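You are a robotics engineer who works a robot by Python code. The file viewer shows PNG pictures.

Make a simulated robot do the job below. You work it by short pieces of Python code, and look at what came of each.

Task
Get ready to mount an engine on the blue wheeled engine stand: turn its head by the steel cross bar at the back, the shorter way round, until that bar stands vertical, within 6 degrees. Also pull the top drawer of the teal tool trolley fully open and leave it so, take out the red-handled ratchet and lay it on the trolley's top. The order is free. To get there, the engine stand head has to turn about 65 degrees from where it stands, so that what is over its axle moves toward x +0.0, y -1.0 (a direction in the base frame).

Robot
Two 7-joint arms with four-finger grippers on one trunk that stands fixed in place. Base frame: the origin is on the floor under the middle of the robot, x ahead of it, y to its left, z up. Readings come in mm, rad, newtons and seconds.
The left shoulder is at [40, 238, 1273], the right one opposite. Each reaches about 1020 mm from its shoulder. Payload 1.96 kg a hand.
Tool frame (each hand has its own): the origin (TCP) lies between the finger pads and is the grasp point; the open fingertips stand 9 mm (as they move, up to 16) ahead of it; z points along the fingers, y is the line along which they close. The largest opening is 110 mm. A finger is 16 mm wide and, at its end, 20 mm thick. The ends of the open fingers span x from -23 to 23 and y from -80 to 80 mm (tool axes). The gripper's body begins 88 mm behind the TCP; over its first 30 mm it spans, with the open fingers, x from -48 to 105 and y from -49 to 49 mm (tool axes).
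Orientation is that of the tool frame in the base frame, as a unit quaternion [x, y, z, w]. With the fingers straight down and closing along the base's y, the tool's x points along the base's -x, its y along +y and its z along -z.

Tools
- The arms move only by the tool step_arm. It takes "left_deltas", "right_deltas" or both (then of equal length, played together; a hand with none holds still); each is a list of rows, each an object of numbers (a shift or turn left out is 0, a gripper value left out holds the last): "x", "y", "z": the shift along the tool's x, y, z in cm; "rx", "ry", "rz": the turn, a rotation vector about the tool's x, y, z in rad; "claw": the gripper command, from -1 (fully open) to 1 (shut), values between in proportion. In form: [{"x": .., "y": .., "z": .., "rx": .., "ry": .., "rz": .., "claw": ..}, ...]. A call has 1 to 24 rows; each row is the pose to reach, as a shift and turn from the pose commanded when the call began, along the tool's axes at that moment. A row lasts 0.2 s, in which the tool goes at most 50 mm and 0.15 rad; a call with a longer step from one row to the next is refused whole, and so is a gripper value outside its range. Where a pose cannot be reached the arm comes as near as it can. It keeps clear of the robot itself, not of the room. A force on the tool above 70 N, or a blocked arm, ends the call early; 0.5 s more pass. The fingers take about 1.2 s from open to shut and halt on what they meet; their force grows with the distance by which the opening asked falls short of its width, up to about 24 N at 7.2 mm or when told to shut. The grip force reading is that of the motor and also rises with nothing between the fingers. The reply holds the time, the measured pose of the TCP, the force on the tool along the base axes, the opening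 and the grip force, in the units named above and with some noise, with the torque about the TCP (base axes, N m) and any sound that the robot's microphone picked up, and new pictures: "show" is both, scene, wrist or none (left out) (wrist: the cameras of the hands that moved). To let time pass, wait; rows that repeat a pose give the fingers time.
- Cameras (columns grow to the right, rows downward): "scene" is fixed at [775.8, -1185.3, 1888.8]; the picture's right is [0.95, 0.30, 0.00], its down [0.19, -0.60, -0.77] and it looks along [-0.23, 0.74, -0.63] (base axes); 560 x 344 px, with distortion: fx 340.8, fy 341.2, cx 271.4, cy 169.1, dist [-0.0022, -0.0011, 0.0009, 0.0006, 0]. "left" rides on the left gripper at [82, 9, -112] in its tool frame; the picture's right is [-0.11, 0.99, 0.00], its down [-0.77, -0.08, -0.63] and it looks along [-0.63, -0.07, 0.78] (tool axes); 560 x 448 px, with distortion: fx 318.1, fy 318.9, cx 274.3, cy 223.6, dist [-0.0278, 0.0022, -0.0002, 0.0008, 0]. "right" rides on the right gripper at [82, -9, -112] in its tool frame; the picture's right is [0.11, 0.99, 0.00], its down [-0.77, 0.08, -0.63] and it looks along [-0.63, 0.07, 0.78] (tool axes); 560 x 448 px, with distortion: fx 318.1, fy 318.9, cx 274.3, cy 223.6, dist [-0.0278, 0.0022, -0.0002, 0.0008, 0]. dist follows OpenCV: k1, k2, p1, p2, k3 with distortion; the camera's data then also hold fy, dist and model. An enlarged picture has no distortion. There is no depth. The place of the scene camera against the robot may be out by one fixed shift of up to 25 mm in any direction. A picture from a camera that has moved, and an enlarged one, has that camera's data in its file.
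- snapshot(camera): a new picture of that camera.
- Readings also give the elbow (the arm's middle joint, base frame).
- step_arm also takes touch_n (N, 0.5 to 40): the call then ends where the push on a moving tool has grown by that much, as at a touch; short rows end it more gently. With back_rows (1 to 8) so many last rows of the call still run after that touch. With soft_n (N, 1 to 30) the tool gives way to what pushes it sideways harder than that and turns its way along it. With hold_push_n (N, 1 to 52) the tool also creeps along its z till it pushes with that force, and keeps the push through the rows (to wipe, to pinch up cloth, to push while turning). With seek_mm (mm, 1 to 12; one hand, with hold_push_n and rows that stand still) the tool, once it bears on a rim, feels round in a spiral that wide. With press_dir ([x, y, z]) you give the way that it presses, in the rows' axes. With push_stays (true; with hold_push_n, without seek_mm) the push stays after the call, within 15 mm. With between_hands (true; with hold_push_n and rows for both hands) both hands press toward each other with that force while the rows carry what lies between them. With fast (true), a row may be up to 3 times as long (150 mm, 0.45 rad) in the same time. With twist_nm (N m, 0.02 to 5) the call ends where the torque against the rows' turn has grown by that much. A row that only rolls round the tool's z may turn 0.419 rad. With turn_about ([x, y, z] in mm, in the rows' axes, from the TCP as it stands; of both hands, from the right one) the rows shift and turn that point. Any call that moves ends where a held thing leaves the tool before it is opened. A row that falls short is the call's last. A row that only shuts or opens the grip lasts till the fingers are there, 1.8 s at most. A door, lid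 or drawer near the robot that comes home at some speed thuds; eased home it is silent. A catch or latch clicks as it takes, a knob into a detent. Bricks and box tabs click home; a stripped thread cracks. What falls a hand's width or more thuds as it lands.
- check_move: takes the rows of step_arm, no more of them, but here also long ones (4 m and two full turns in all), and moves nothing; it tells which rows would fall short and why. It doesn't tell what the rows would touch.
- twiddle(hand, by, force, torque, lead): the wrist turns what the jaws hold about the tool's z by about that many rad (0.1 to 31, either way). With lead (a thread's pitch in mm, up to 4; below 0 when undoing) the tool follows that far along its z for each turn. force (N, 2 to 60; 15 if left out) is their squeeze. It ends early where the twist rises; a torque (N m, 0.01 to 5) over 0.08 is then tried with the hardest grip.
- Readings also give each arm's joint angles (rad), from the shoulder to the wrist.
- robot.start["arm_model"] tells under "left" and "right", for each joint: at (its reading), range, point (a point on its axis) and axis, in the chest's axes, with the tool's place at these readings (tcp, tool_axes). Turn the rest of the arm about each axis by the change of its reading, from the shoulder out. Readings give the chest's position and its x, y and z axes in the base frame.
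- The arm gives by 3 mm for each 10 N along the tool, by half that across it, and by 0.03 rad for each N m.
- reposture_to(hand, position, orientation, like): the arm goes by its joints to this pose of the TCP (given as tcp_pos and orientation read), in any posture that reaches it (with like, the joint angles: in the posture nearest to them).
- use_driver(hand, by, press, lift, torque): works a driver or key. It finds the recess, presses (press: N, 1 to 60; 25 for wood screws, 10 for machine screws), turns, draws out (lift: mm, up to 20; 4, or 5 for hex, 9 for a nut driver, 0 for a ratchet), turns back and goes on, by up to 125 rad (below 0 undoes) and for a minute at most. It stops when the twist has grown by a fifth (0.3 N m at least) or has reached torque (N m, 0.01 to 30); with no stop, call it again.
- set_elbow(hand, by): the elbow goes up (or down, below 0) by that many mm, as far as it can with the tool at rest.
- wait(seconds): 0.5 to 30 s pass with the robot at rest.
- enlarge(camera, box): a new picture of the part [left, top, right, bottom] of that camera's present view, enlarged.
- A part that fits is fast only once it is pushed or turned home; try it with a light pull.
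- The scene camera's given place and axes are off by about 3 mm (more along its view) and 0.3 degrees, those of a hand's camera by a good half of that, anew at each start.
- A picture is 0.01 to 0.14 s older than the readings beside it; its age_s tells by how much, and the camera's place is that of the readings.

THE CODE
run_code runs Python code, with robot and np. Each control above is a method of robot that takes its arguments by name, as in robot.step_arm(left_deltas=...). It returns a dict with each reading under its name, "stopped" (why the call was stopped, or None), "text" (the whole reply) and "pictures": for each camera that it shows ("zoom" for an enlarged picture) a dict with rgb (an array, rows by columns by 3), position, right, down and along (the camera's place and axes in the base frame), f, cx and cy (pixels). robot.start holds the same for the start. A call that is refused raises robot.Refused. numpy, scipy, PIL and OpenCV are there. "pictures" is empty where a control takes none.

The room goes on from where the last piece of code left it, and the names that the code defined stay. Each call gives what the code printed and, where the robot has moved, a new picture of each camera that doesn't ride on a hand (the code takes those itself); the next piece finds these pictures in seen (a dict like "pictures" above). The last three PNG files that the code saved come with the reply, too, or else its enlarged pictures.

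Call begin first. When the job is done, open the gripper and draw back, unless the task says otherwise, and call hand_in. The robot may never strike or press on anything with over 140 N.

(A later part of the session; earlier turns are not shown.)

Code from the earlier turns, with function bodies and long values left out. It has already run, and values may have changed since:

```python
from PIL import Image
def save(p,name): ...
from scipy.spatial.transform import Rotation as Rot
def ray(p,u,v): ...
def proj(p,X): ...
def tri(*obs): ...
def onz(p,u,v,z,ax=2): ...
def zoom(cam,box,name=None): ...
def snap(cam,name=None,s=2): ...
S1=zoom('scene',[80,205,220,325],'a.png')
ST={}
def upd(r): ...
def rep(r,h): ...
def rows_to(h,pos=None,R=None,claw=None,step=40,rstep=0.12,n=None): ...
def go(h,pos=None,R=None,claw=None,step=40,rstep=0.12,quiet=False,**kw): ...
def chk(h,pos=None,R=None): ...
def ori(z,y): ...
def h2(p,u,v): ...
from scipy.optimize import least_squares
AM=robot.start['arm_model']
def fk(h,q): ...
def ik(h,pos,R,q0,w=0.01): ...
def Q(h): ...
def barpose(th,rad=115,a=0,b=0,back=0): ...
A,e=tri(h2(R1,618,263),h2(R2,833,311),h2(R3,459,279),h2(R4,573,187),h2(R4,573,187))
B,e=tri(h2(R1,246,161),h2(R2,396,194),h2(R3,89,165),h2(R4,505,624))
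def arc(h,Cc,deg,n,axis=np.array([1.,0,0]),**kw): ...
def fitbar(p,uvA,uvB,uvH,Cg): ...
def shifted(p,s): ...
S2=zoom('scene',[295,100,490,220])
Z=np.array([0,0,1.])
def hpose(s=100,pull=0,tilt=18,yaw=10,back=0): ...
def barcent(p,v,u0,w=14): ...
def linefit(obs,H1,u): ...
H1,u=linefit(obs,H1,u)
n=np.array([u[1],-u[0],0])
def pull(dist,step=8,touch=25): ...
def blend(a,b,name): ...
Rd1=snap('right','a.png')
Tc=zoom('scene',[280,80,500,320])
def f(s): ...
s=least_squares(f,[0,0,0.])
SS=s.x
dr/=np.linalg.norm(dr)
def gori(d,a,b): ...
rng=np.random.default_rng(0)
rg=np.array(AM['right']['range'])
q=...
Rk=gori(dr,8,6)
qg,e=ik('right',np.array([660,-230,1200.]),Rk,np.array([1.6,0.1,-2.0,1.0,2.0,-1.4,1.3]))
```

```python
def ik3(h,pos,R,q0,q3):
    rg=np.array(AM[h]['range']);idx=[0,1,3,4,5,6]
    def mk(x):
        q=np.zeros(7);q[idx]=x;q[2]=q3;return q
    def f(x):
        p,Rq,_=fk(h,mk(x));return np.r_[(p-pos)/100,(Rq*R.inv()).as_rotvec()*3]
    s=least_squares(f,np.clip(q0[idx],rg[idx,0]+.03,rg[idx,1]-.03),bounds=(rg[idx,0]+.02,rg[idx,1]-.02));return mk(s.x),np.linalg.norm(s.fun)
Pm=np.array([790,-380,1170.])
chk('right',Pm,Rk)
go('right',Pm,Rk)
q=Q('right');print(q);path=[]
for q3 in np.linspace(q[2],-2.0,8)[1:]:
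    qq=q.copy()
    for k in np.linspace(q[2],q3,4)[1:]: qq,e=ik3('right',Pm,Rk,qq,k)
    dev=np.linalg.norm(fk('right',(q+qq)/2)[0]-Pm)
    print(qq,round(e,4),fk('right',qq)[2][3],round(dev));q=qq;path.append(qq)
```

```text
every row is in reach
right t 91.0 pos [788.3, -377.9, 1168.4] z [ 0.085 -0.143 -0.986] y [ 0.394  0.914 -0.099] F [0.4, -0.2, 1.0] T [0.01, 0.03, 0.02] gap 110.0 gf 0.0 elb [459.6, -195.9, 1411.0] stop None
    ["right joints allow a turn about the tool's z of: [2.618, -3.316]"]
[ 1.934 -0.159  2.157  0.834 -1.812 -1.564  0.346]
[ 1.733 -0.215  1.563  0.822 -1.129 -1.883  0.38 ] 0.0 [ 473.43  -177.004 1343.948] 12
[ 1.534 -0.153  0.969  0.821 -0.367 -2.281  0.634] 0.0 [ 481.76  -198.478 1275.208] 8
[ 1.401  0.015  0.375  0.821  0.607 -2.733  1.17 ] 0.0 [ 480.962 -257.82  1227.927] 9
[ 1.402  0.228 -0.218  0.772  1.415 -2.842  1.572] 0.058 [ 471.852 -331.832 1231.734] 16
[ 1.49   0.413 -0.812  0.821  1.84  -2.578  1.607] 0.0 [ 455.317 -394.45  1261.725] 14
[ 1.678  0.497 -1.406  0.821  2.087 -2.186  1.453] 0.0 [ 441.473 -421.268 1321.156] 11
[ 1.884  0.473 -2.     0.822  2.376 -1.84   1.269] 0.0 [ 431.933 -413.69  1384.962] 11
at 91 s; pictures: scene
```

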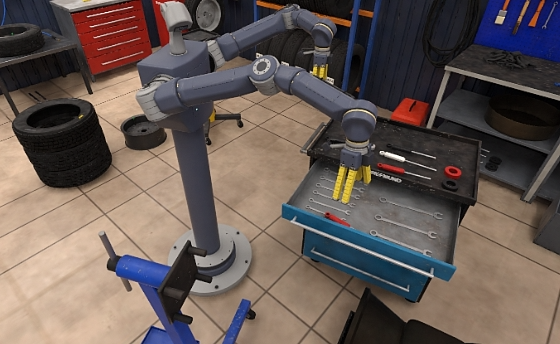

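```python
for qq in [path[i] for i in (1,2,4,6)]:
    try:
        r=upd(robot.reposture_to(hand='right',position=[float(x) for x in Pm],orientation=[float(x) for x in Rk.as_quat()],like=[float(x) for x in qq]));rep(r,'right');print(Q('right'))
    except robot.Refused as ex: print('refused',ex);break
```

```text
right t 93.9 pos [790.5, -378.9, 1170.1] z [ 0.085 -0.151 -0.985] y [ 0.392  0.914 -0.106] F [-0.6, -0.5, -0.3] T [0.0, -0.03, 0.04] gap 110.0 gf 0.1 elb [481.1, -198.7, 1276.7] stop None
[ 1.538 -0.157  0.984  0.826 -0.393 -2.267  0.623]
right t 96.0 pos [790.9, -378.8, 1169.9] z [ 0.086 -0.149 -0.985] y [ 0.392  0.914 -0.104] F [-0.2, 0.0, 0.3] T [0.0, 0.02, 0.0] gap 110.0 gf 0.1 elb [481.7, -249.3, 1228.8] stop None
[ 1.408 -0.002  0.426  0.82   0.511 -2.69   1.112]
right t 99.1 pos [790.6, -378.8, 1169.6] z [ 0.092 -0.15  -0.984] y [ 0.39   0.915 -0.103] F [0.4, 0.5, -0.1] T [0.0, 0.0, 0.03] gap 110.0 gf 0.0 elb [452.2, -396.0, 1262.7] stop None
[ 1.491  0.419 -0.826  0.831  1.843 -2.564  1.604]
right t 102.0 pos [790.7, -378.9, 1170.4] z [ 0.085 -0.151 -0.985] y [ 0.39   0.915 -0.107] F [0.3, -0.6, -0.6] T [-0.03, -0.01, 0.01] gap 110.0 gf 0.1 elb [431.5, -415.2, 1378.9] stop None
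[ 1.859  0.482 -1.925  0.82   2.335 -1.883  1.293]
at 102 s; pictures: scene
```

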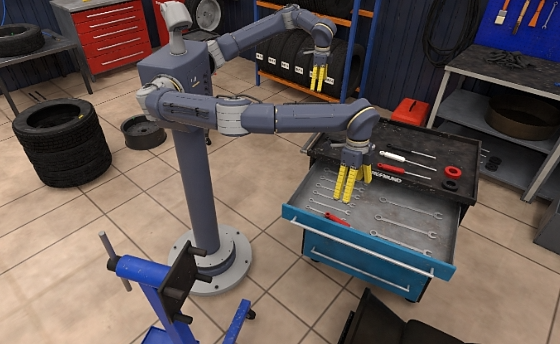

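```python
chk('right',[760,-160,950],Rk)
go('right',[760,-160,950],Rk,claw=0.3)
print(Q('right'))
Re=snap('right','a.png')
go('right',[770,-230,950],Rk)
Rf=snap('right','b.png')
```

```text
every row is in reach
right t 104.1 pos [762.7, -160.9, 950.2] z [ 0.09  -0.148 -0.985] y [ 0.392  0.914 -0.102] F [0.5, -0.4, 1.1] T [0.07, 0.04, -0.01] gap 39.8 gf 3.4 elb [475.2, -322.2, 1281.1] stop None
    ["right joints allow a turn about the tool's z of: [1.571, -4.712]"]
[ 1.621  0.255 -2.007  1.044  2.098 -1.511  1.627]
right t 105.1 pos [766.6, -230.3, 950.8] z [ 0.086 -0.151 -0.985] y [ 0.388  0.915 -0.107] F [0.2, -0.9, -0.2] T [0.04, -0.01, 0.01] gap 39.8 gf 3.0 elb [462.8, -365.9, 1275.9] stop None
    ["right joints allow a turn about the tool's z of: [1.571, -4.538]"]
at 105 s; pictures: scene, a.png, b.png
```

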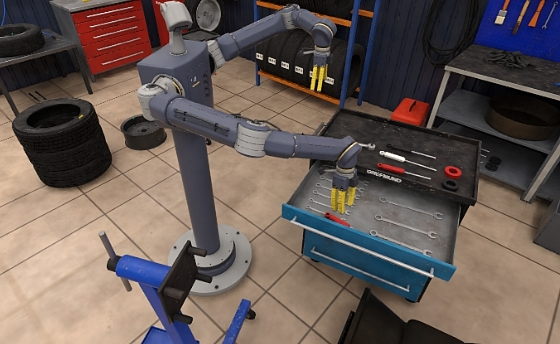

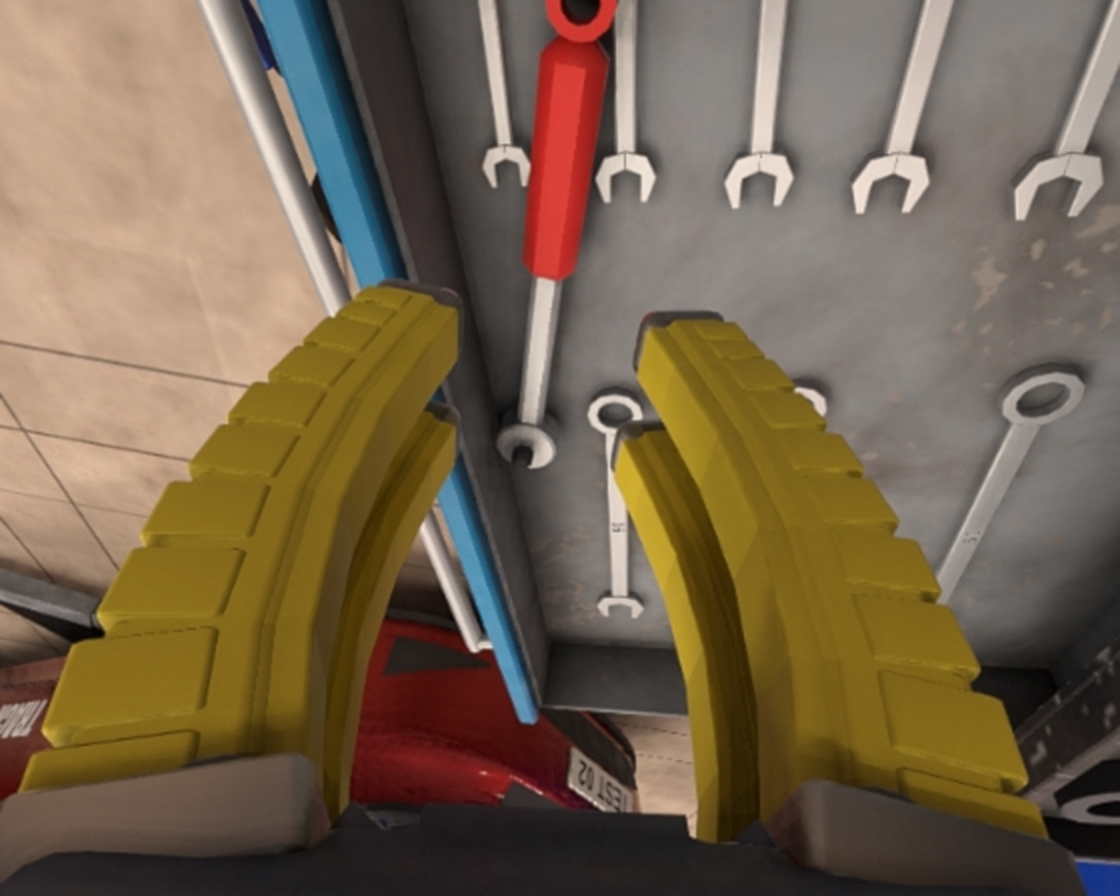

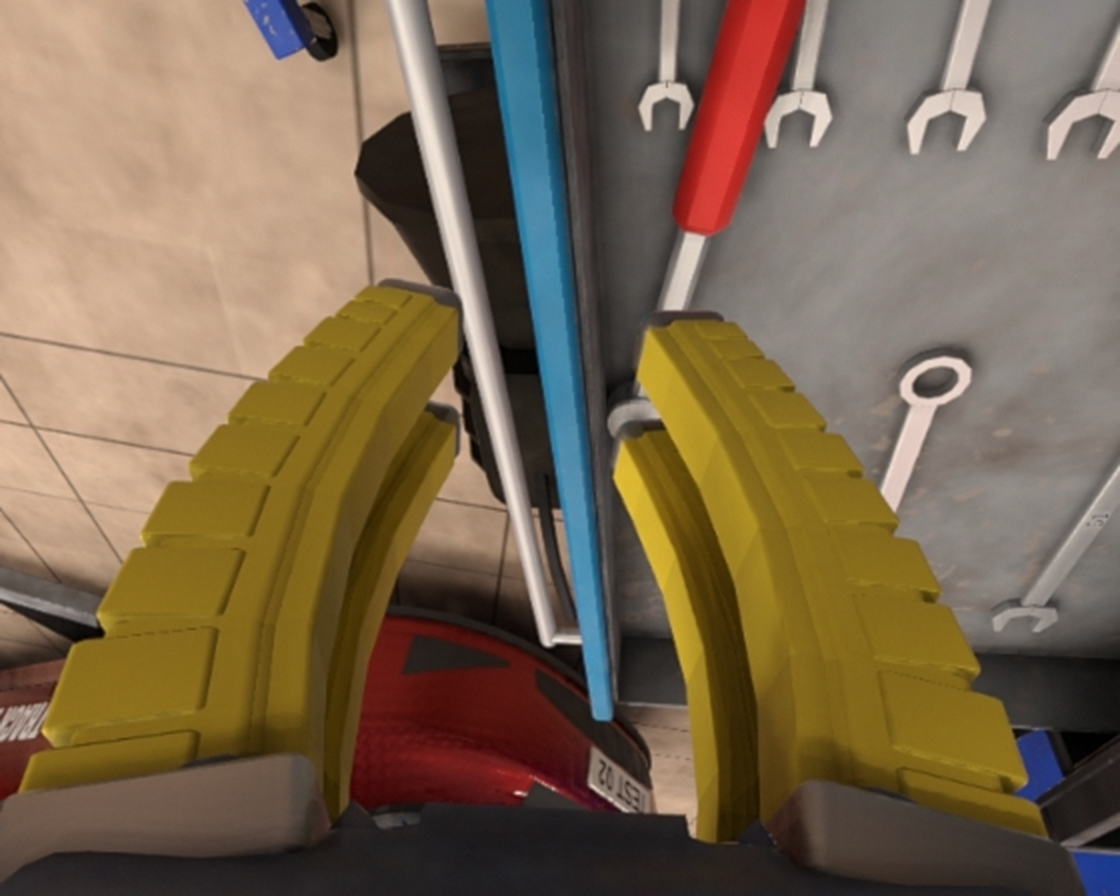

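```python
for nm,o in dict(j11=((761,153),(954,89),(567,188)),j10=((626,153),(801,91),(487,191)),j8=((505,145),(667,82),(404,187)),hend=((548,279),(696,234),(434,281))).items():
    print(nm,tri(h2(Re,*o[0]),h2(Rf,*o[1]),h2(Rd1,*o[2])))
print('head',tri(h2(Re,526,445),h2(Rd1,408,413)))
print('hrear',tri(h2(Re,576,42),h2(Rd1,468,124)))
def lf(obs,g):
    def f(s):
        P=H1+n*s[0];P=np.array([P[0],P[1],s[1]]);o=[]
        for p,a_,b_ in obs:
            c,d=ray(p,a_,b_);m=np.cross(d,u);m/=np.linalg.norm(m);o.append((P-c)@m)
        return o
    s=least_squares(f,g);return s.x,s.fun
print('handle',lf([h2(Re,221,0),h2(Re,476,650),h2(Rf,407,0),h2(Rf,548,642)],[338,812]))
print('blue inner top',lf([h2(Re,322,0),h2(Re,538,720),h2(Rf,547,0),h2(Rf,612,718)],[300,850]))
print('wall inner top',lf([h2(Re,338,0),h2(Rf,567,0)],[300,850]))
print('wall foot',lf([h2(Re,402,0),h2(Re,550,643),h2(Rf,583,0),h2(Rf,621,636)],[300,780]))
# finger profile in tool frame
cam=dict(position=np.array([82,-9,-112.]),right=np.array([0.11,0.99,0]),down=np.array([-0.77,0.08,-0.63]),along=np.array([-0.63,0.07,0.78]))
Rt=ST['right'][1];p0=ST['right'][0]
ct=dict(Rf);ct['position']=Rt.inv().apply(Rf['position']-p0)
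for k in('right','down','along'): ct[k]=Rt.inv().apply(Rf[k])
for uv in [(380,281),(420,283),(456,295),(358,292),(330,318),(297,347),(268,380),(232,416),(192,470),(143,540),(100,620),(45,735)]:
    print(uv,onz(*h2(ct,*uv),23,0))
for uv in [(650,312),(720,313),(740,325),(795,385),(862,470),(938,590),(1025,780)]:
    print(uv,onz(*h2(ct,*uv),23,0))
```

```text
j11 (array([785.115, -98.349, 781.221]), [0.8, 1.4, 1.5])
j10 (array([ 771.599, -151.166,  782.517]), [0.4, 1.8, 1.7])
j8 (array([ 755.756, -198.98 ,  782.481]), [0.4, 1.6, 1.7])
hend (array([ 813.779, -196.719,  794.559]), [0.6, 1.3, 1.4])
head (array([ 910.339, -238.893,  801.831]), [0.4, 0.4])
hrear (array([ 724.444, -157.884,  795.   ]), [0.7, 0.7])
handle (array([343.302, 807.825]), array([ 3.594, -3.058,  2.026, -2.566]))
blue inner top (array([291.513, 842.292]), array([ 4.   , -3.405,  2.088, -2.692]))
wall inner top (array([284.442, 837.323]), array([-0.,  0.]))
wall foot (array([287.168, 779.209]), array([ 2.201, -1.998,  1.41 , -1.614]))
(380, 281) [ 23.    -36.207  10.427]
(420, 283) [ 23.    -28.133  11.273]
(456, 295) [ 23.    -20.214   7.377]
(358, 292) [ 23.    -39.341   4.618]
(330, 318) [ 23.    -41.798  -6.774]
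(297, 347) [ 23.    -44.452 -17.752]
(268, 380) [ 23.    -45.784 -28.224]
(232, 416) [ 23.    -47.637 -38.073]
(192, 470) [ 23.    -48.248 -50.107]
(143, 540) [ 23.    -48.601 -62.52 ]
(100, 620) [ 23.    -47.694 -73.56 ]
(45, 735) [ 23.    -46.177 -85.687]
(650, 312) [23.    20.019  8.294]
(720, 313) [23.    35.611 11.148]
(740, 325) [23.    38.905  6.491]
(795, 385) [ 23.     44.098 -15.184]
(862, 470) [ 23.     47.78  -38.301]
(938, 590) [ 23.     48.882 -61.404]
(1025, 780) [ 23.     46.475 -85.137]
at 105 s; pictures: none, as the robot has not moved
```

```python
Hr=np.array([724.4,-157.9,791]);dr=np.array([813.8-724.4,-196.7+157.9,0]);dr/=np.linalg.norm(dr);mr=np.cross(Z,dr)
Rk=gori(dr,5,7);zk=Rk.apply([0,0,1])
Gc=Hr+62*dr
Pk=Gc-5*zk;print(Pk,np.linalg.norm(Pk-228*zk-[40,-238.9,1272.5]))
go('right',Pk-zk*120,Rk,claw=0.37)
chk('right',Pk,Rk)
go('right',Pk-zk*65,Rk,step=20)
print(Q('right'))
Rg=snap('right','a.png')
print(proj(Rg,[Hr,Gc,Hr+97*dr+[0,0,3.5],Hr+203*dr])*2+.5)
```

```text
[ 781.116 -181.853  795.944] 780.9249070945704
right t 106.2 pos [779.7, -163.7, 912.5] z [ 0.035 -0.146 -0.989] y [ 0.397  0.91  -0.12 ] F [0.5, -0.1, -1.0] T [0.0, -0.01, 0.0] gap 36.5 gf 4.0 elb [479.8, -285.4, 1244.6] stop None
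    ["right joints allow a turn about the tool's z of: [1.745, -4.538]"]
every row is in reach
right t 107.2 pos [777.4, -173.2, 859.8] z [ 0.031 -0.147 -0.989] y [ 0.397  0.91  -0.123] F [0.6, -0.3, 0.1] T [0.02, 0.01, -0.04] gap 36.5 gf 4.1 elb [476.2, -279.7, 1202.4] stop None
    ["right joints allow a turn about the tool's z of: [1.745, -4.363]"]
[ 1.442  0.159 -1.972  0.717  2.093 -1.485  1.428]
[[580.523  61.827]
 [552.959 287.63 ]
 [540.652 383.569]
 [520.104 559.358]]
at 107 s; pictures: scene, a.png
```

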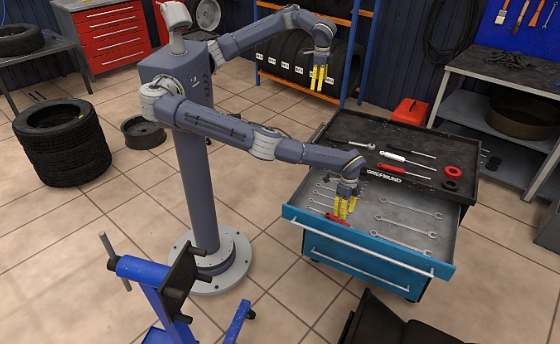

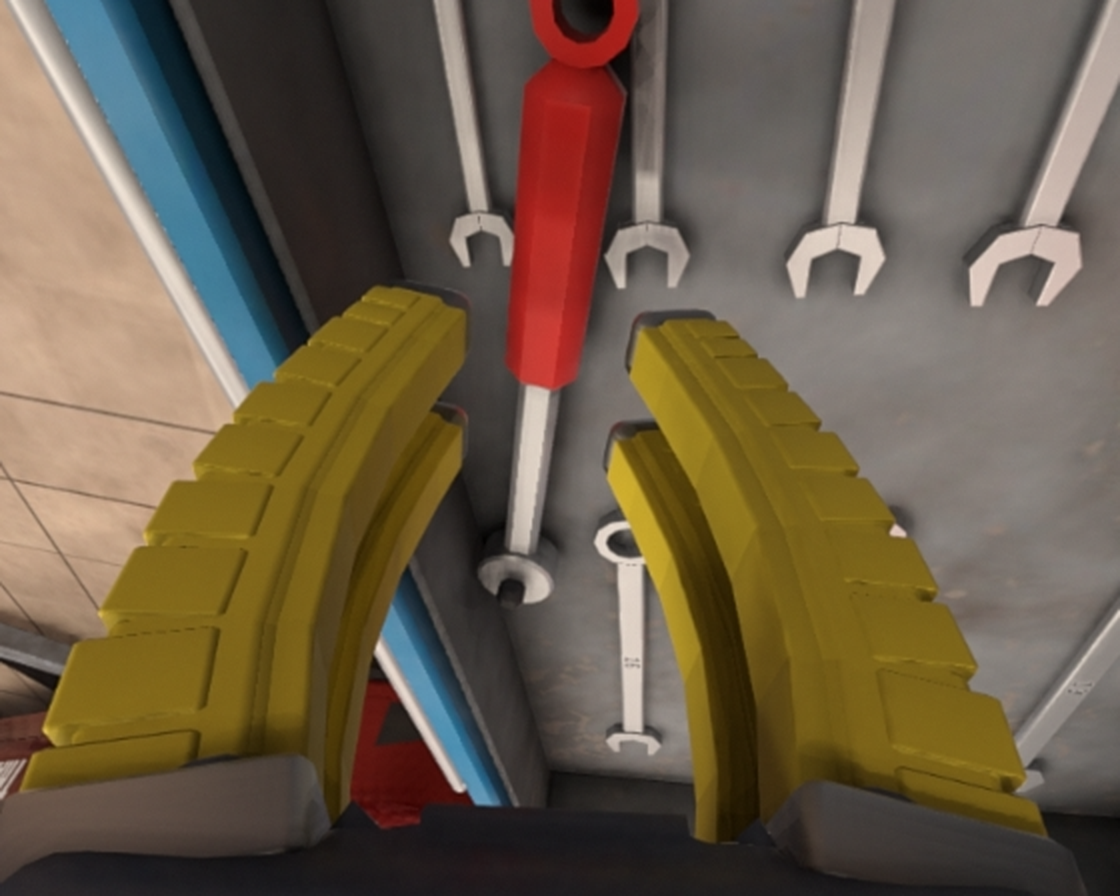

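```python
r=go('right',Pk-zk*20,Rk,step=8,touch_n=4)
if not r['stopped']: r=go('right',Pk,Rk,step=3,touch_n=4)
print(Q('right'))
Rh=snap('right','a.png')
zoom('scene',[305,180,375,240],'b.png')
print(proj(Rh,[Hr,Gc,Hr+97*dr+[0,0,3.5],Hr+203*dr])*2+.5)
```

```text
right t 109.5 pos [780.2, -176.0, 816.7] z [ 0.031 -0.147 -0.989] y [ 0.397  0.91  -0.123] F [-0.3, 0.5, 0.5] T [0.02, 0.02, -0.01] gap 36.5 gf 4.3 elb [472.0, -256.6, 1168.1] stop None
    ["right joints allow a turn about the tool's z of: [1.745, -4.363]"]
right t 111.3 pos [781.1, -180.3, 806.1] z [ 0.033 -0.139 -0.99 ] y [ 0.389  0.914 -0.115] F [1.6, 0.2, 1.2] T [0.04, -0.04, 0.0] gap 36.5 gf 3.6 elb [465.8, -250.2, 1159.3] stop stopped in row 7 (right hand): the force on the tool changed by as much as was asked; the commanded pose now lies on the row's line, as far along as the tool got
    ["right joints allow a turn about the tool's z of: [1.745, -4.189]", "stopped in row 7 (right hand): the force on the tool changed by as much as was asked; the commanded pose now lies on the row's line, as far along as the tool got"]
[ 1.335  0.099 -1.932  0.524  2.047 -1.431  1.288]
[[594.503  94.51 ]
 [551.903 378.57 ]
 [535.15  488.016]
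 [509.537 662.974]]
at 111 s; pictures: scene, a.png, b.png
```

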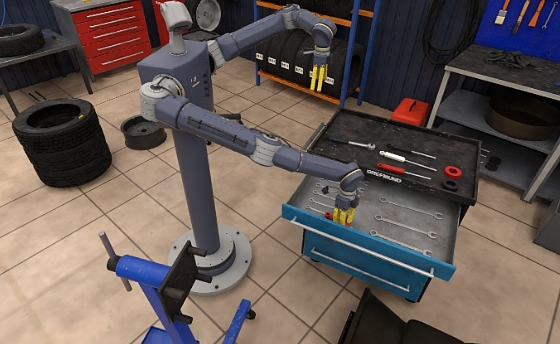

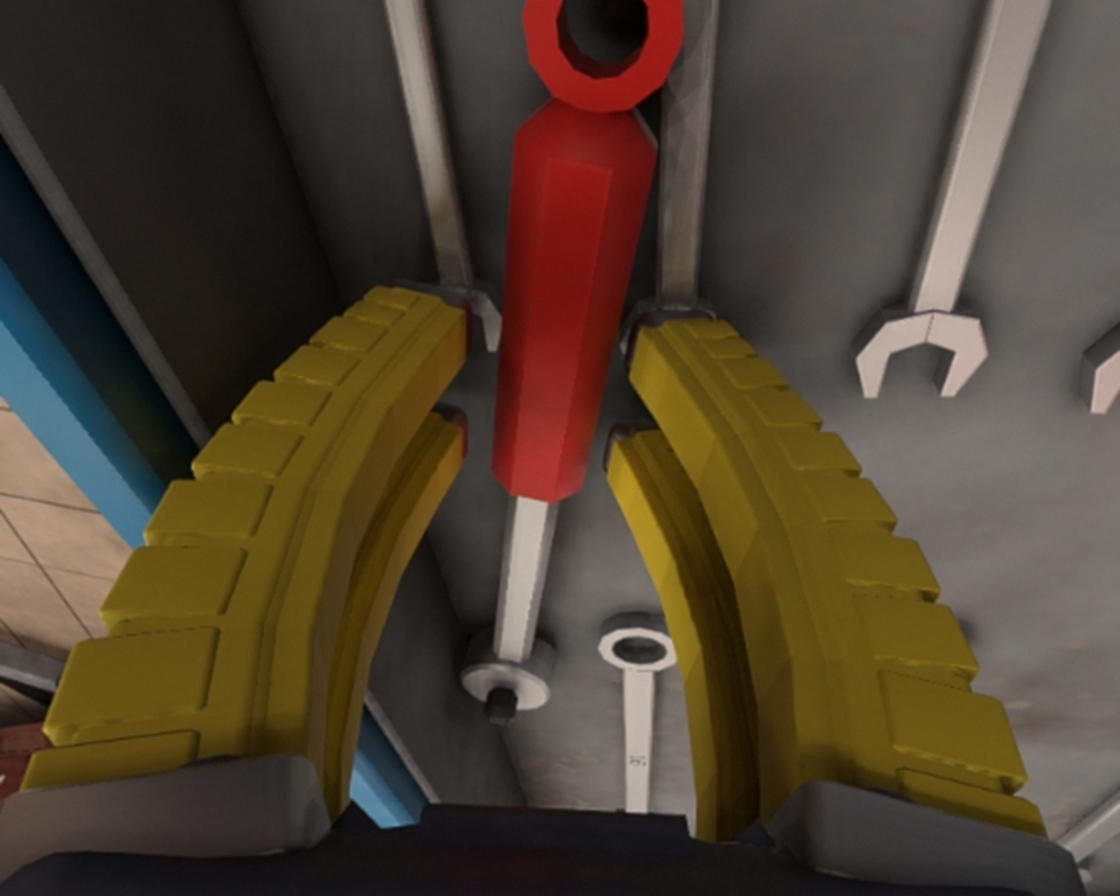

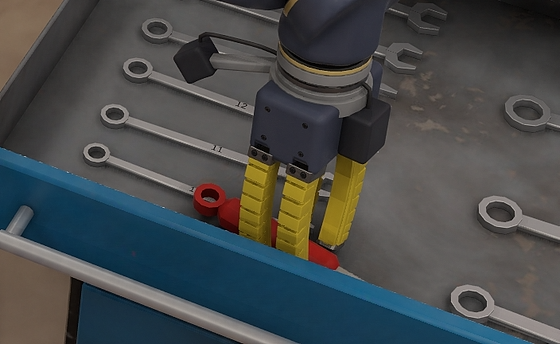

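```python
print('j11',tri(h2(Re,761,153),h2(Rf,954,89),h2(Rg,840,226),h2(Rh,932,313)))
print('hend',tri(h2(Re,548,279),h2(Rf,696,234),h2(Rg,541,388),h2(Rh,536,500)))
print('handle top rear',tri(h2(Re,571,68),h2(Rg,566,106),h2(Rh,579,164)))
for i in range(3):
    r=upd(robot.step_arm(right_deltas=[dict(z=0.15)]*4));rep(r,'right')
    if np.linalg.norm(r['right_contact_force'])>5: break
```

```text
j11 (array([784.983, -99.149, 783.448]), [0.6, 1.5, 0.4, 0.8])
hend (array([ 813.522, -196.525,  797.106]), [0.8, 1.6, 0.5, 1.4])
handle top rear (array([ 727.442, -159.171,  815.922]), [0.4, 0.4, 0.1])
right t 112.1 pos [782.0, -180.7, 807.5] z [ 0.034 -0.137 -0.99 ] y [ 0.387  0.915 -0.113] F [0.2, 0.3, 2.9] T [0.08, 0.01, 0.01] gap 36.5 gf 3.6 elb [465.3, -249.4, 1158.1] stop None
    ["right joints allow a turn about the tool's z of: [1.745, -4.189]"]
right t 113.0 pos [782.0, -180.8, 807.2] z [ 0.034 -0.135 -0.99 ] y [ 0.387  0.915 -0.111] F [-0.1, 0.9, 4.4] T [0.17, 0.01, -0.04] gap 36.7 gf 3.5 elb [468.0, -252.6, 1156.9] stop None
    ["right joints allow a turn about the tool's z of: [1.745, -4.189]"]
right t 113.9 pos [780.6, -180.4, 806.5] z [ 0.033 -0.133 -0.991] y [ 0.385  0.916 -0.11 ] F [-2.8, 1.9, 4.9] T [0.23, 0.1, 0.07] gap 36.3 gf 3.1 elb [465.9, -245.6, 1156.1] stop None
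    ["right joints allow a turn about the tool's z of: [1.745, -4.189]"]
at 114 s; pictures: scene
```

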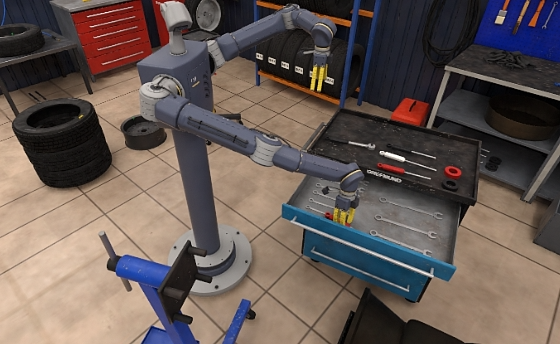

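```python
r=upd(robot.step_arm(right_deltas=[dict(z=-0.4)]*3));rep(r,'right')
def rededges(p,rows):
    im=p['rgb'].astype(float);sc=(im[...,0]-im[...,1:].max(2))/(im[...,0]+15);out=[]
    for v in rows:
        s=sc[v];idx=np.where(s>0.45)[0]
        if len(idx)<4: continue
        runs=np.split(idx,np.where(np.diff(idx)>1)[0]+1);ru=max(runs,key=len);a_,b_=ru[0],ru[-1]
        out.append((p,a_-.5,v,-1));out.append((p,b_+.5,v,1))
    return out
E=rededges(Re,range(40,125,12))+rededges(Rf,range(5,100,12))+rededges(Rg,range(60,175,14))+rededges(Rh,range(90,225,16))+rededges(Rd1,range(75,128,10))
def f(s):
    P=Gc+mr*s[0]+Z*s[1];d=dr+mr*s[2]+Z*s[3];d/=np.linalg.norm(d);o=[]
    for p,a_,b_,sg in E:
        c,rr=ray(p,a_,b_);m=np.cross(rr,d);m/=np.linalg.norm(m)
        o.append(abs((P-c)@m)-s[4])
    return o
s=least_squares(f,[0,0,0,0,12.]);print(s.x,np.std(s.fun))
Gc2=Gc+mr*s.x[0]+Z*s.x[1];print(Gc2,'in tool',ST['right'][1].inv().apply(Gc2-ST['right'][0]))
zoom('right',[190,110,370,270],'a.png');
```

```text
right t 114.6 pos [781.1, -180.0, 808.0] z [ 0.032 -0.143 -0.989] y [ 0.389  0.913 -0.119] F [-0.3, -1.4, 1.1] T [0.05, 0.01, 0.01] gap 36.3 gf 3.6 elb [464.8, -250.0, 1156.4] stop None
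    ["right joints allow a turn about the tool's z of: [1.745, -4.189]"]
[-0.45   1.855 -0.001 -0.026 12.524] 0.4801551101272547
[ 781.095 -182.997  792.855] in tool [ 0.15  -0.934 15.41 ]
at 115 s; pictures: scene, a.png
```

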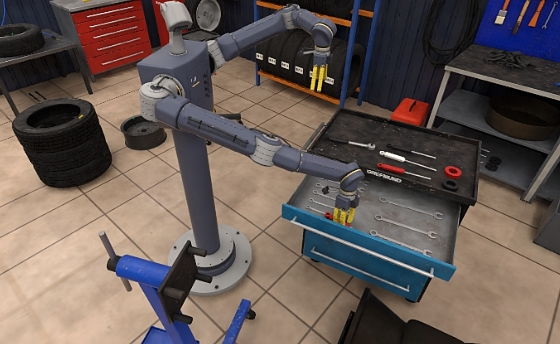

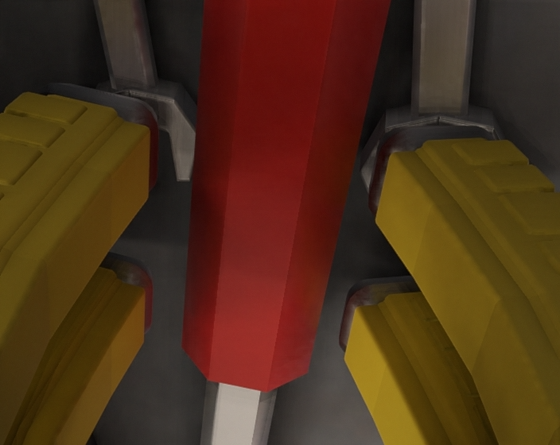

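```python
Rk2=gori(dr,4,4);zk2=Rk2.apply([0,0,1])
P1=Gc2-dr*6-zk2*17
print(np.linalg.norm(P1+zk2*8-228*zk2-[40,-238.9,1272.5]))
r=upd(robot.step_arm(right_deltas=[dict(z=-0.2,claw=0.48)]*2));rep(r,'right')
r=go('right',P1,Rk2,step=3,rstep=0.015,touch_n=4)
for i in range(8):
    r=upd(robot.step_arm(right_deltas=[dict(z=0.15)]*3));rep(r,'right')
    if np.linalg.norm(r['right_contact_force'])>2.5: break
print('in tool',ST['right'][1].inv().apply(Gc2-ST['right'][0]),Q('right'))
Ri=snap('right','a.png')
```

```text
770.9442980469495
right t 115.5 pos [781.0, -180.7, 807.8] z [ 0.032 -0.143 -0.989] y [ 0.389  0.913 -0.119] F [-0.2, 0.1, 0.0] T [-0.02, -0.01, 0.02] gap 27.6 gf 4.0 elb [467.0, -256.1, 1158.4] stop None
    ["right joints allow a turn about the tool's z of: [1.745, -4.363]"]
right t 116.8 pos [772.8, -179.8, 811.1] z [ 0.036 -0.095 -0.995] y [ 0.396  0.915 -0.073] F [0.0, 0.3, 0.0] T [-0.02, 0.0, 0.0] gap 30.5 gf 3.6 elb [469.3, -278.4, 1167.0] stop None
    ["right joints allow a turn about the tool's z of: [1.745, -4.363]"]
right t 117.4 pos [774.5, -179.2, 808.2] z [ 0.036 -0.095 -0.995] y [ 0.396  0.915 -0.073] F [0.3, -0.8, -0.1] T [0.01, 0.0, 0.0] gap 30.5 gf 3.7 elb [470.2, -274.4, 1165.3] stop None
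    ["right joints allow a turn about the tool's z of: [1.745, -4.363]"]
right t 118.1 pos [774.8, -179.8, 806.9] z [ 0.036 -0.095 -0.995] y [ 0.396  0.915 -0.073] F [0.2, 0.4, 0.5] T [-0.02, 0.02, -0.05] gap 30.5 gf 3.8 elb [467.9, -278.3, 1163.6] stop None
    ["right joints allow a turn about the tool's z of: [1.745, -4.363]"]
right t 118.8 pos [772.7, -179.4, 805.0] z [ 0.036 -0.095 -0.995] y [ 0.396  0.915 -0.073] F [0.0, -0.5, -0.6] T [-0.01, 0.0, 0.0] gap 30.5 gf 4.0 elb [467.6, -273.0, 1160.5] stop None
    ["right joints allow a turn about the tool's z of: [1.745, -4.363]"]
right t 119.5 pos [774.4, -179.4, 805.9] z [ 0.036 -0.093 -0.995] y [ 0.399  0.914 -0.071] F [0.9, -0.1, 1.8] T [0.05, 0.02, -0.05] gap 30.5 gf 4.0 elb [467.9, -273.0, 1162.2] stop None
    ["right joints allow a turn about the tool's z of: [1.745, -4.363]"]
right t 120.2 pos [774.1, -179.3, 805.8] z [ 0.032 -0.09  -0.995] y [ 0.396  0.916 -0.07 ] F [-0.5, 0.7, 2.9] T [0.1, 0.02, 0.01] gap 30.5 gf 3.8 elb [468.2, -273.1, 1159.1] stop None
    ["right joints allow a turn about the tool's z of: [1.745, -4.363]"]
in tool [-7.021  0.291 13.446] [ 1.337  0.147 -1.909  0.607  2.039 -1.396  1.309]
at 120 s; pictures: scene, a.png
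```

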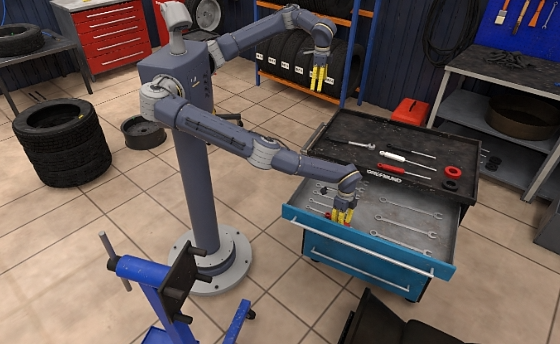

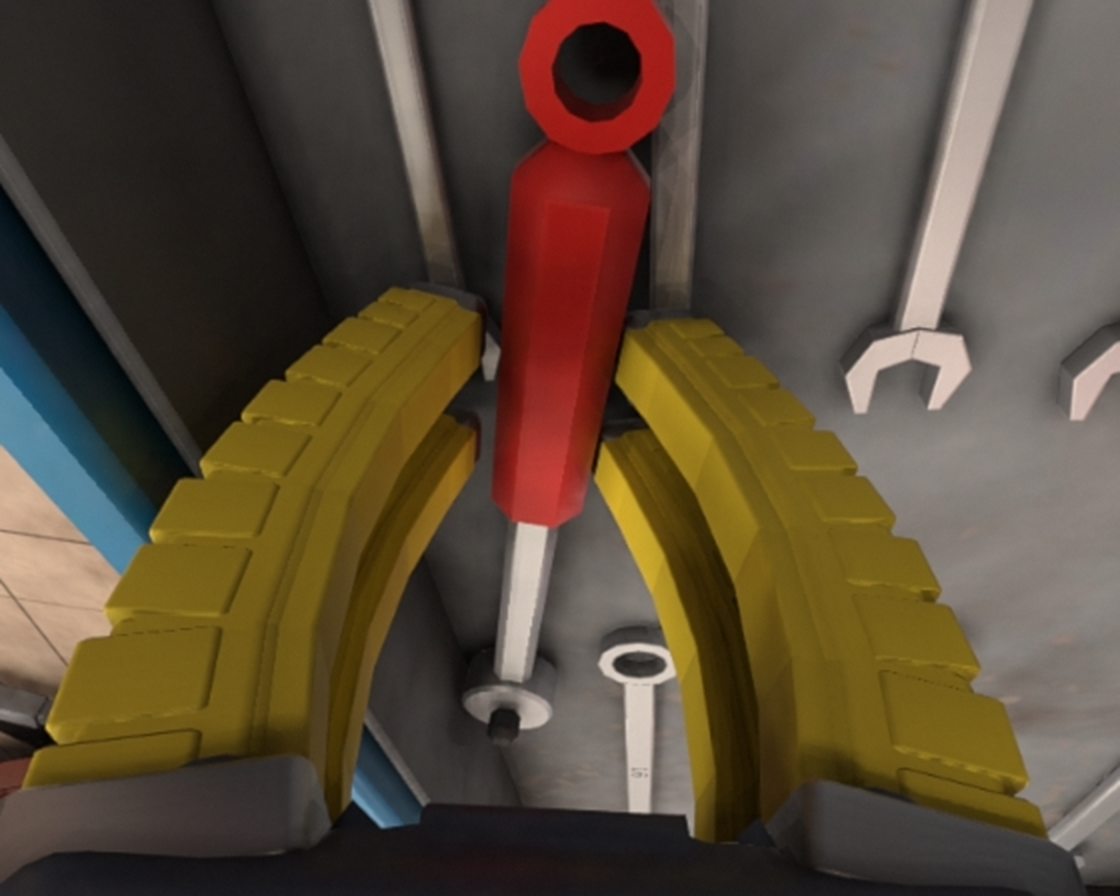

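```python
r=upd(robot.step_arm(right_deltas=[dict(z=-0.12)]*2));rep(r,'right')
F0=np.array(upd(robot.wait(seconds=0.6))['right_contact_force'])
r=upd(robot.step_arm(right_deltas=[dict(claw=1)]*3));rep(r,'right')
Rj=snap('right','a.png')
zoom('right',[190,110,370,270],'b.png');
```

```text
right t 120.7 pos [774.1, -179.4, 806.2] z [ 0.032 -0.092 -0.995] y [ 0.396  0.916 -0.072] F [0.7, 0.3, 2.5] T [0.04, 0.0, 0.01] gap 30.5 gf 3.2 elb [468.2, -273.1, 1159.1] stop None
    ["right joints allow a turn about the tool's z of: [1.745, -4.363]"]
right t 122.7 pos [774.8, -180.4, 806.0] z [ 0.036 -0.091 -0.995] y [ 0.396  0.916 -0.069] F [-0.6, -0.5, -0.4] T [-0.01, 0.01, -0.02] gap 21.5 gf 25.0 elb [469.6, -275.0, 1161.0] stop None
    ["right joints allow a turn about the tool's z of: [1.745, -4.363]"]
at 123 s; pictures: scene, a.png, b.png
```

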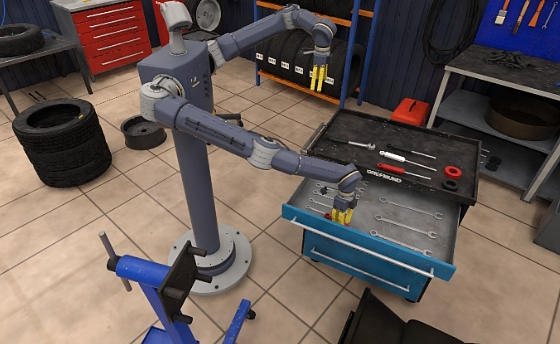

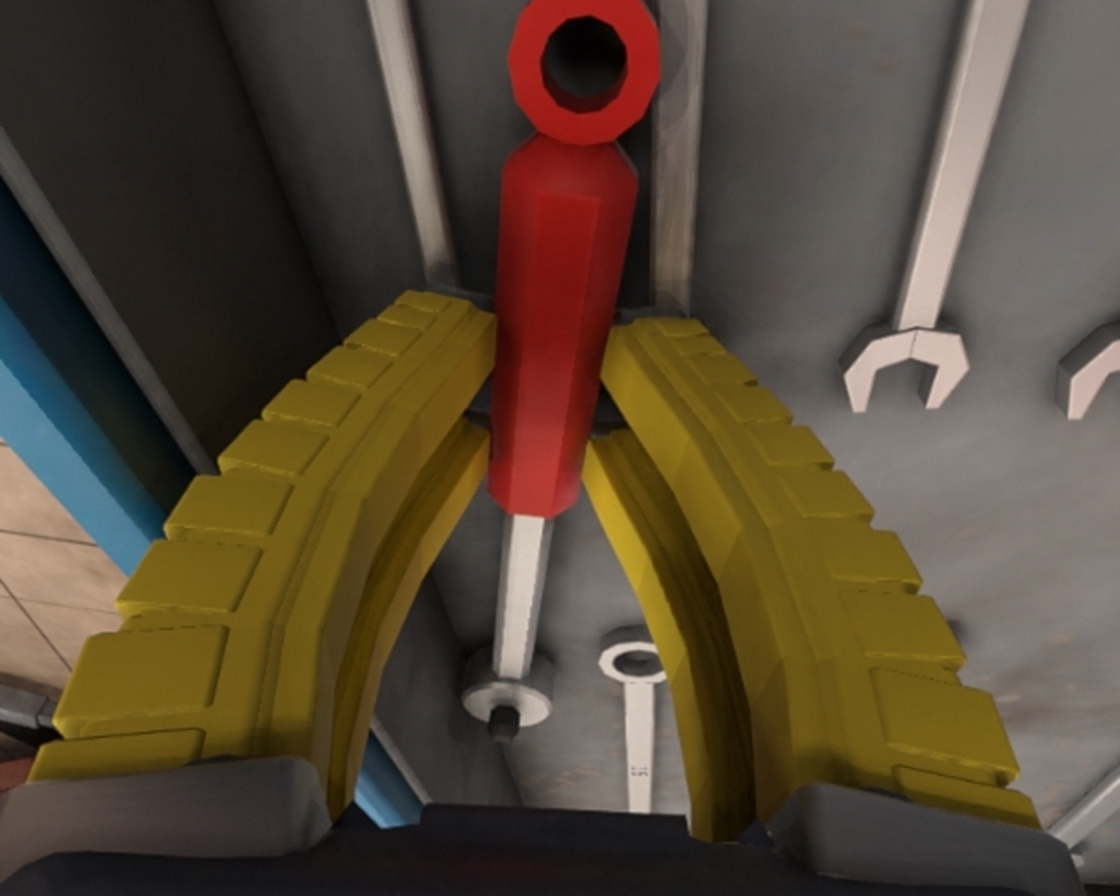

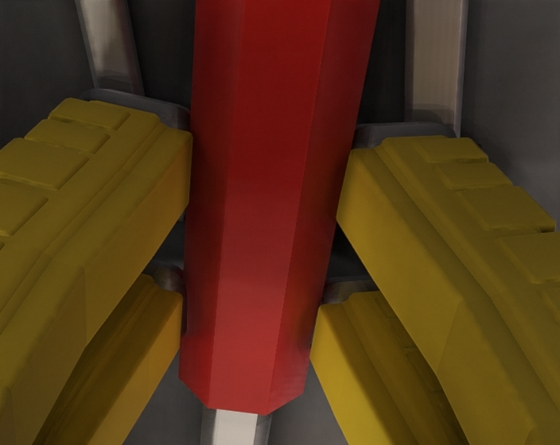

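```python
Ppick=ST['right'][0].copy();Rpick=ST['right'][1]
go('right',Ppick+Z*15+mr*3,step=4)
r=upd(robot.wait(seconds=1.5));rep(r,'right')
Rl=snap('right','a.png')
zoom('scene',[305,180,375,240],'b.png');
```

```text
right t 124.0 pos [775.9, -177.4, 819.7] z [ 0.031 -0.09  -0.995] y [ 0.393  0.917 -0.071] F [0.4, -0.1, -3.4] T [0.08, 0.14, 0.0] gap 21.2 gf 25.3 elb [472.4, -280.2, 1169.9] stop None
    ["right joints allow a turn about the tool's z of: [1.745, -4.363]"]
right t 125.5 pos [774.9, -175.6, 819.3] z [ 0.036 -0.093 -0.995] y [ 0.396  0.916 -0.071] F [0.6, -0.3, -4.6] T [0.04, 0.15, -0.02] gap 21.2 gf 25.1 elb [470.0, -280.3, 1173.6] stop None
at 125 s; pictures: scene, a.png, b.png
```

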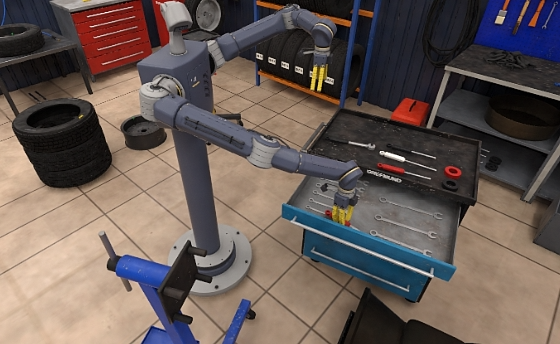

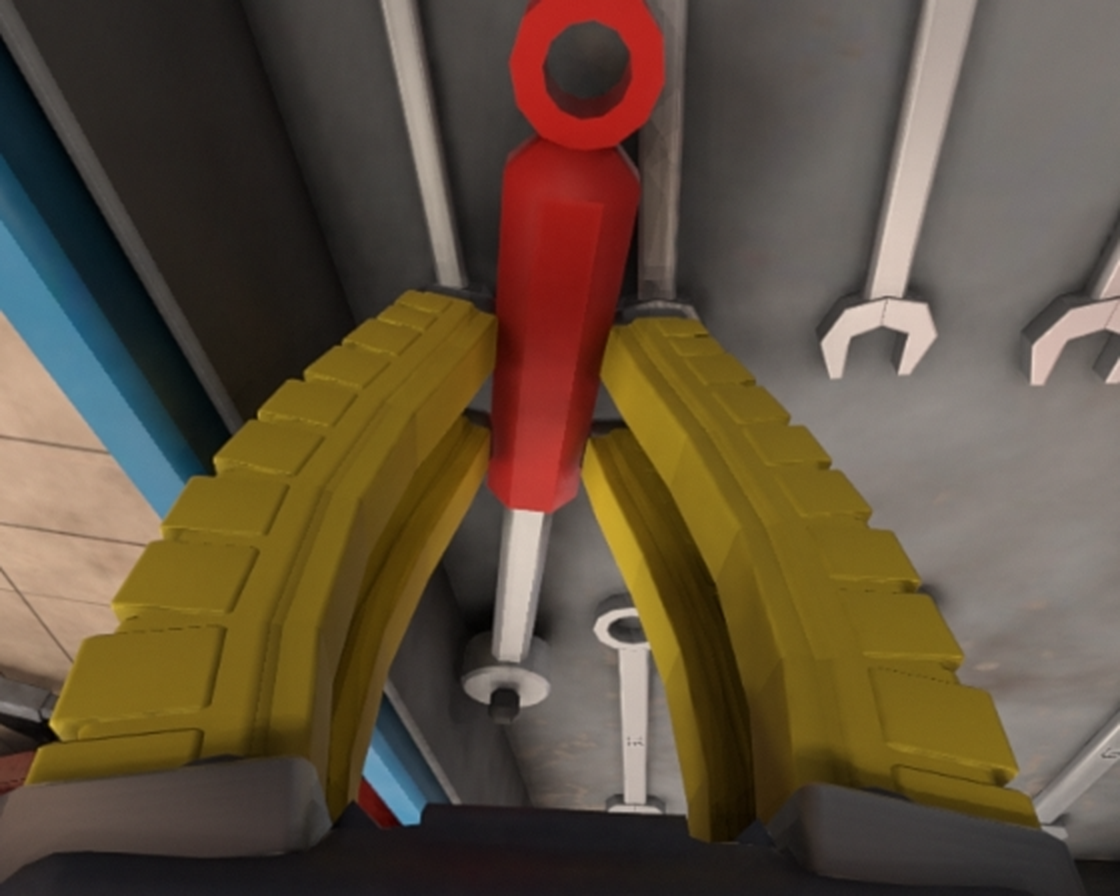

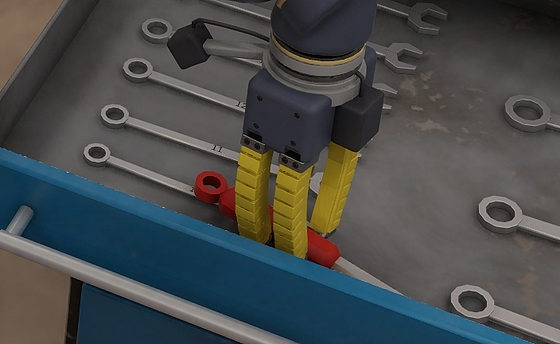

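```python
go('right',ST['right'][0]+Z*20+mr*5,step=4)
Rm=snap('right')
r=upd(robot.wait(seconds=3));rep(r,'right')
Rn=snap('right')
Image.fromarray(np.hstack([x['rgb'][:,180:380] for x in (Rj,Rl,Rm,Rn)])).resize((1600,896),Image.LANCZOS).save('a.png')
```

```text
right t 127.0 pos [778.4, -172.2, 838.7] z [ 0.036 -0.093 -0.995] y [ 0.396  0.916 -0.071] F [-0.2, 0.1, -3.9] T [0.07, 0.14, -0.01] gap 21.2 gf 25.1 elb [470.0, -281.5, 1184.1] stop None
    ["right joints allow a turn about the tool's z of: [1.745, -4.363]"]
right t 130.0 pos [778.3, -172.3, 838.2] z [ 0.036 -0.093 -0.995] y [ 0.396  0.916 -0.071] F [0.2, -0.6, -4.6] T [0.08, 0.14, -0.01] gap 21.2 gf 25.2 elb [470.0, -281.5, 1184.1] stop None
at 130 s; pictures: scene, a.png
```

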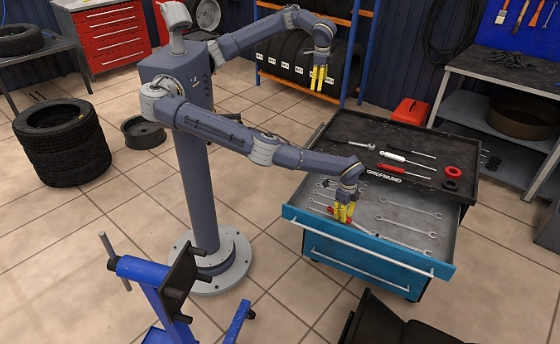

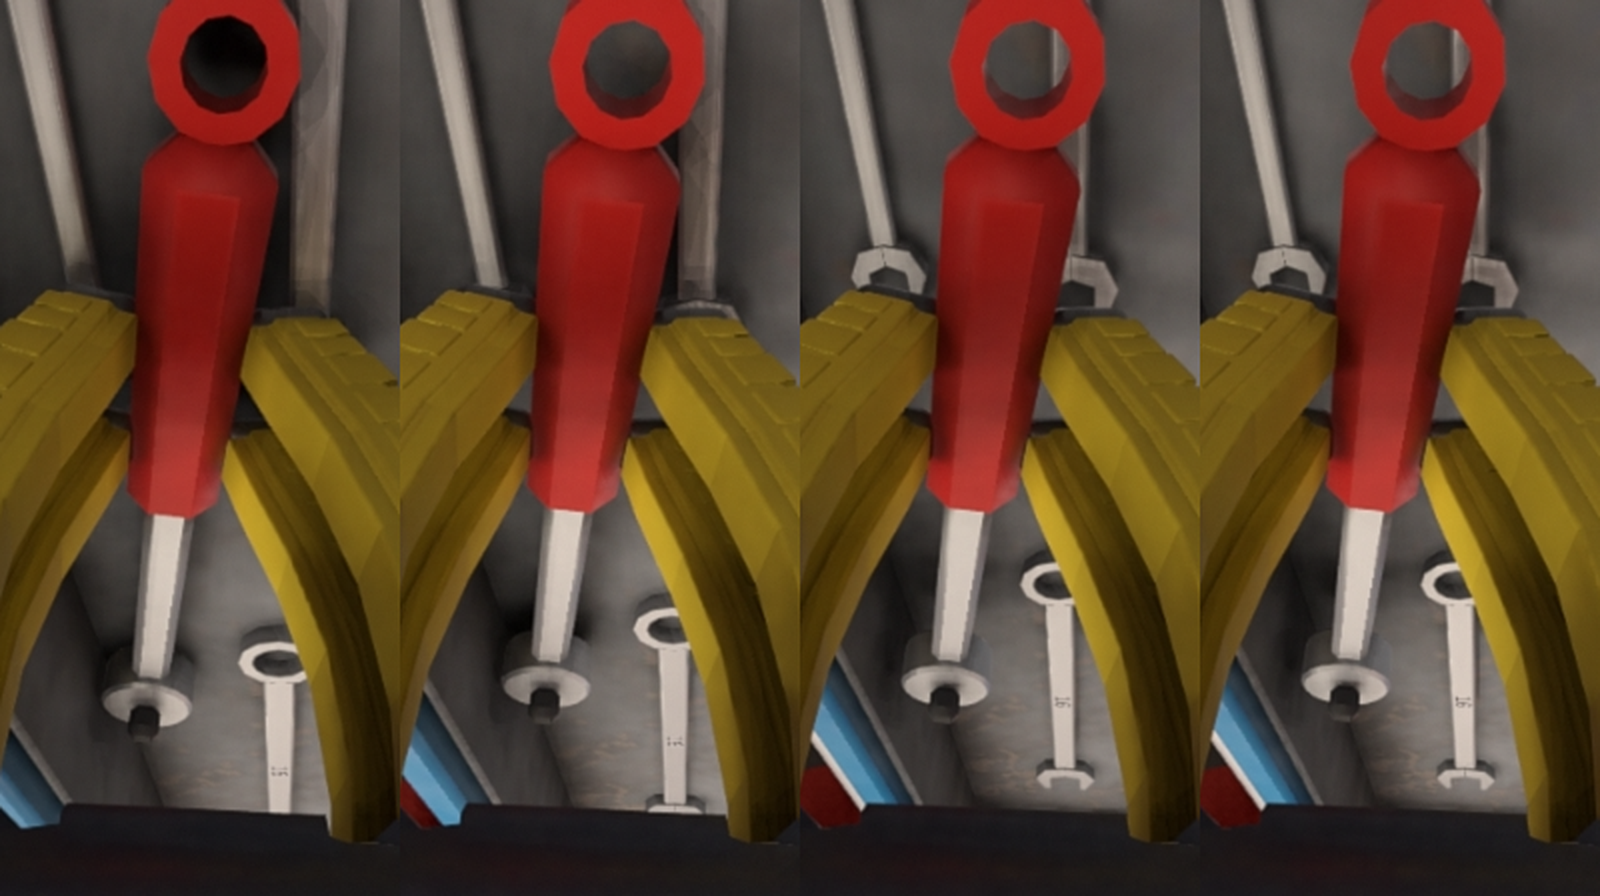

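```python
go('left',[400,500,1250])
go('right',ST['right'][0]+Z*150+mr*20,step=15)
dp=Rot.from_rotvec([0,0,np.radians(4)]).apply(u)
Rp=gori(dp,3,2)
Pp=H1+35*u-108*n;Pp[2]=990;print(Pp)
chk('right',Pp,Rp)
```

```text
left t 132.0 pos [452.6, 422.0, 1231.1] z [ 0.    -0.006 -1.   ] y [-0.006  1.    -0.006] F [-1.2, -0.8, 0.8] T [-0.02, 0.01, -0.03] gap 110.0 gf 0.1 elb [166.4, 612.8, 1479.2] stop None
    ['left hand out of reach, approached as far as the arm can: row 6 (row 6: joint 3, 7 at its end (1 is at the shoulder); short by 22.0 mm and 0.0 rad)', "left joints allow a turn about the tool's z of: [0.0, -5.934]"]
right t 134.7 pos [786.3, -153.5, 989.2] z [ 0.036 -0.093 -0.995] y [ 0.396  0.916 -0.071] F [-0.4, 0.7, -3.7] T [0.05, 0.1, 0.03] gap 21.2 gf 25.6 elb [478.7, -292.1, 1280.5] stop None
    ["right joints allow a turn about the tool's z of: [1.745, -4.712]"]
[690.59  181.075 990.   ]
every row is in reach
at 135 s; pictures: scene
```

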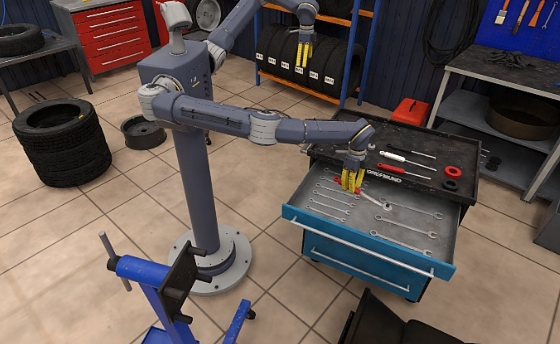

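```python
Ro=snap('right','a.png')
```

```text
at 135 s; pictures: a.png
```

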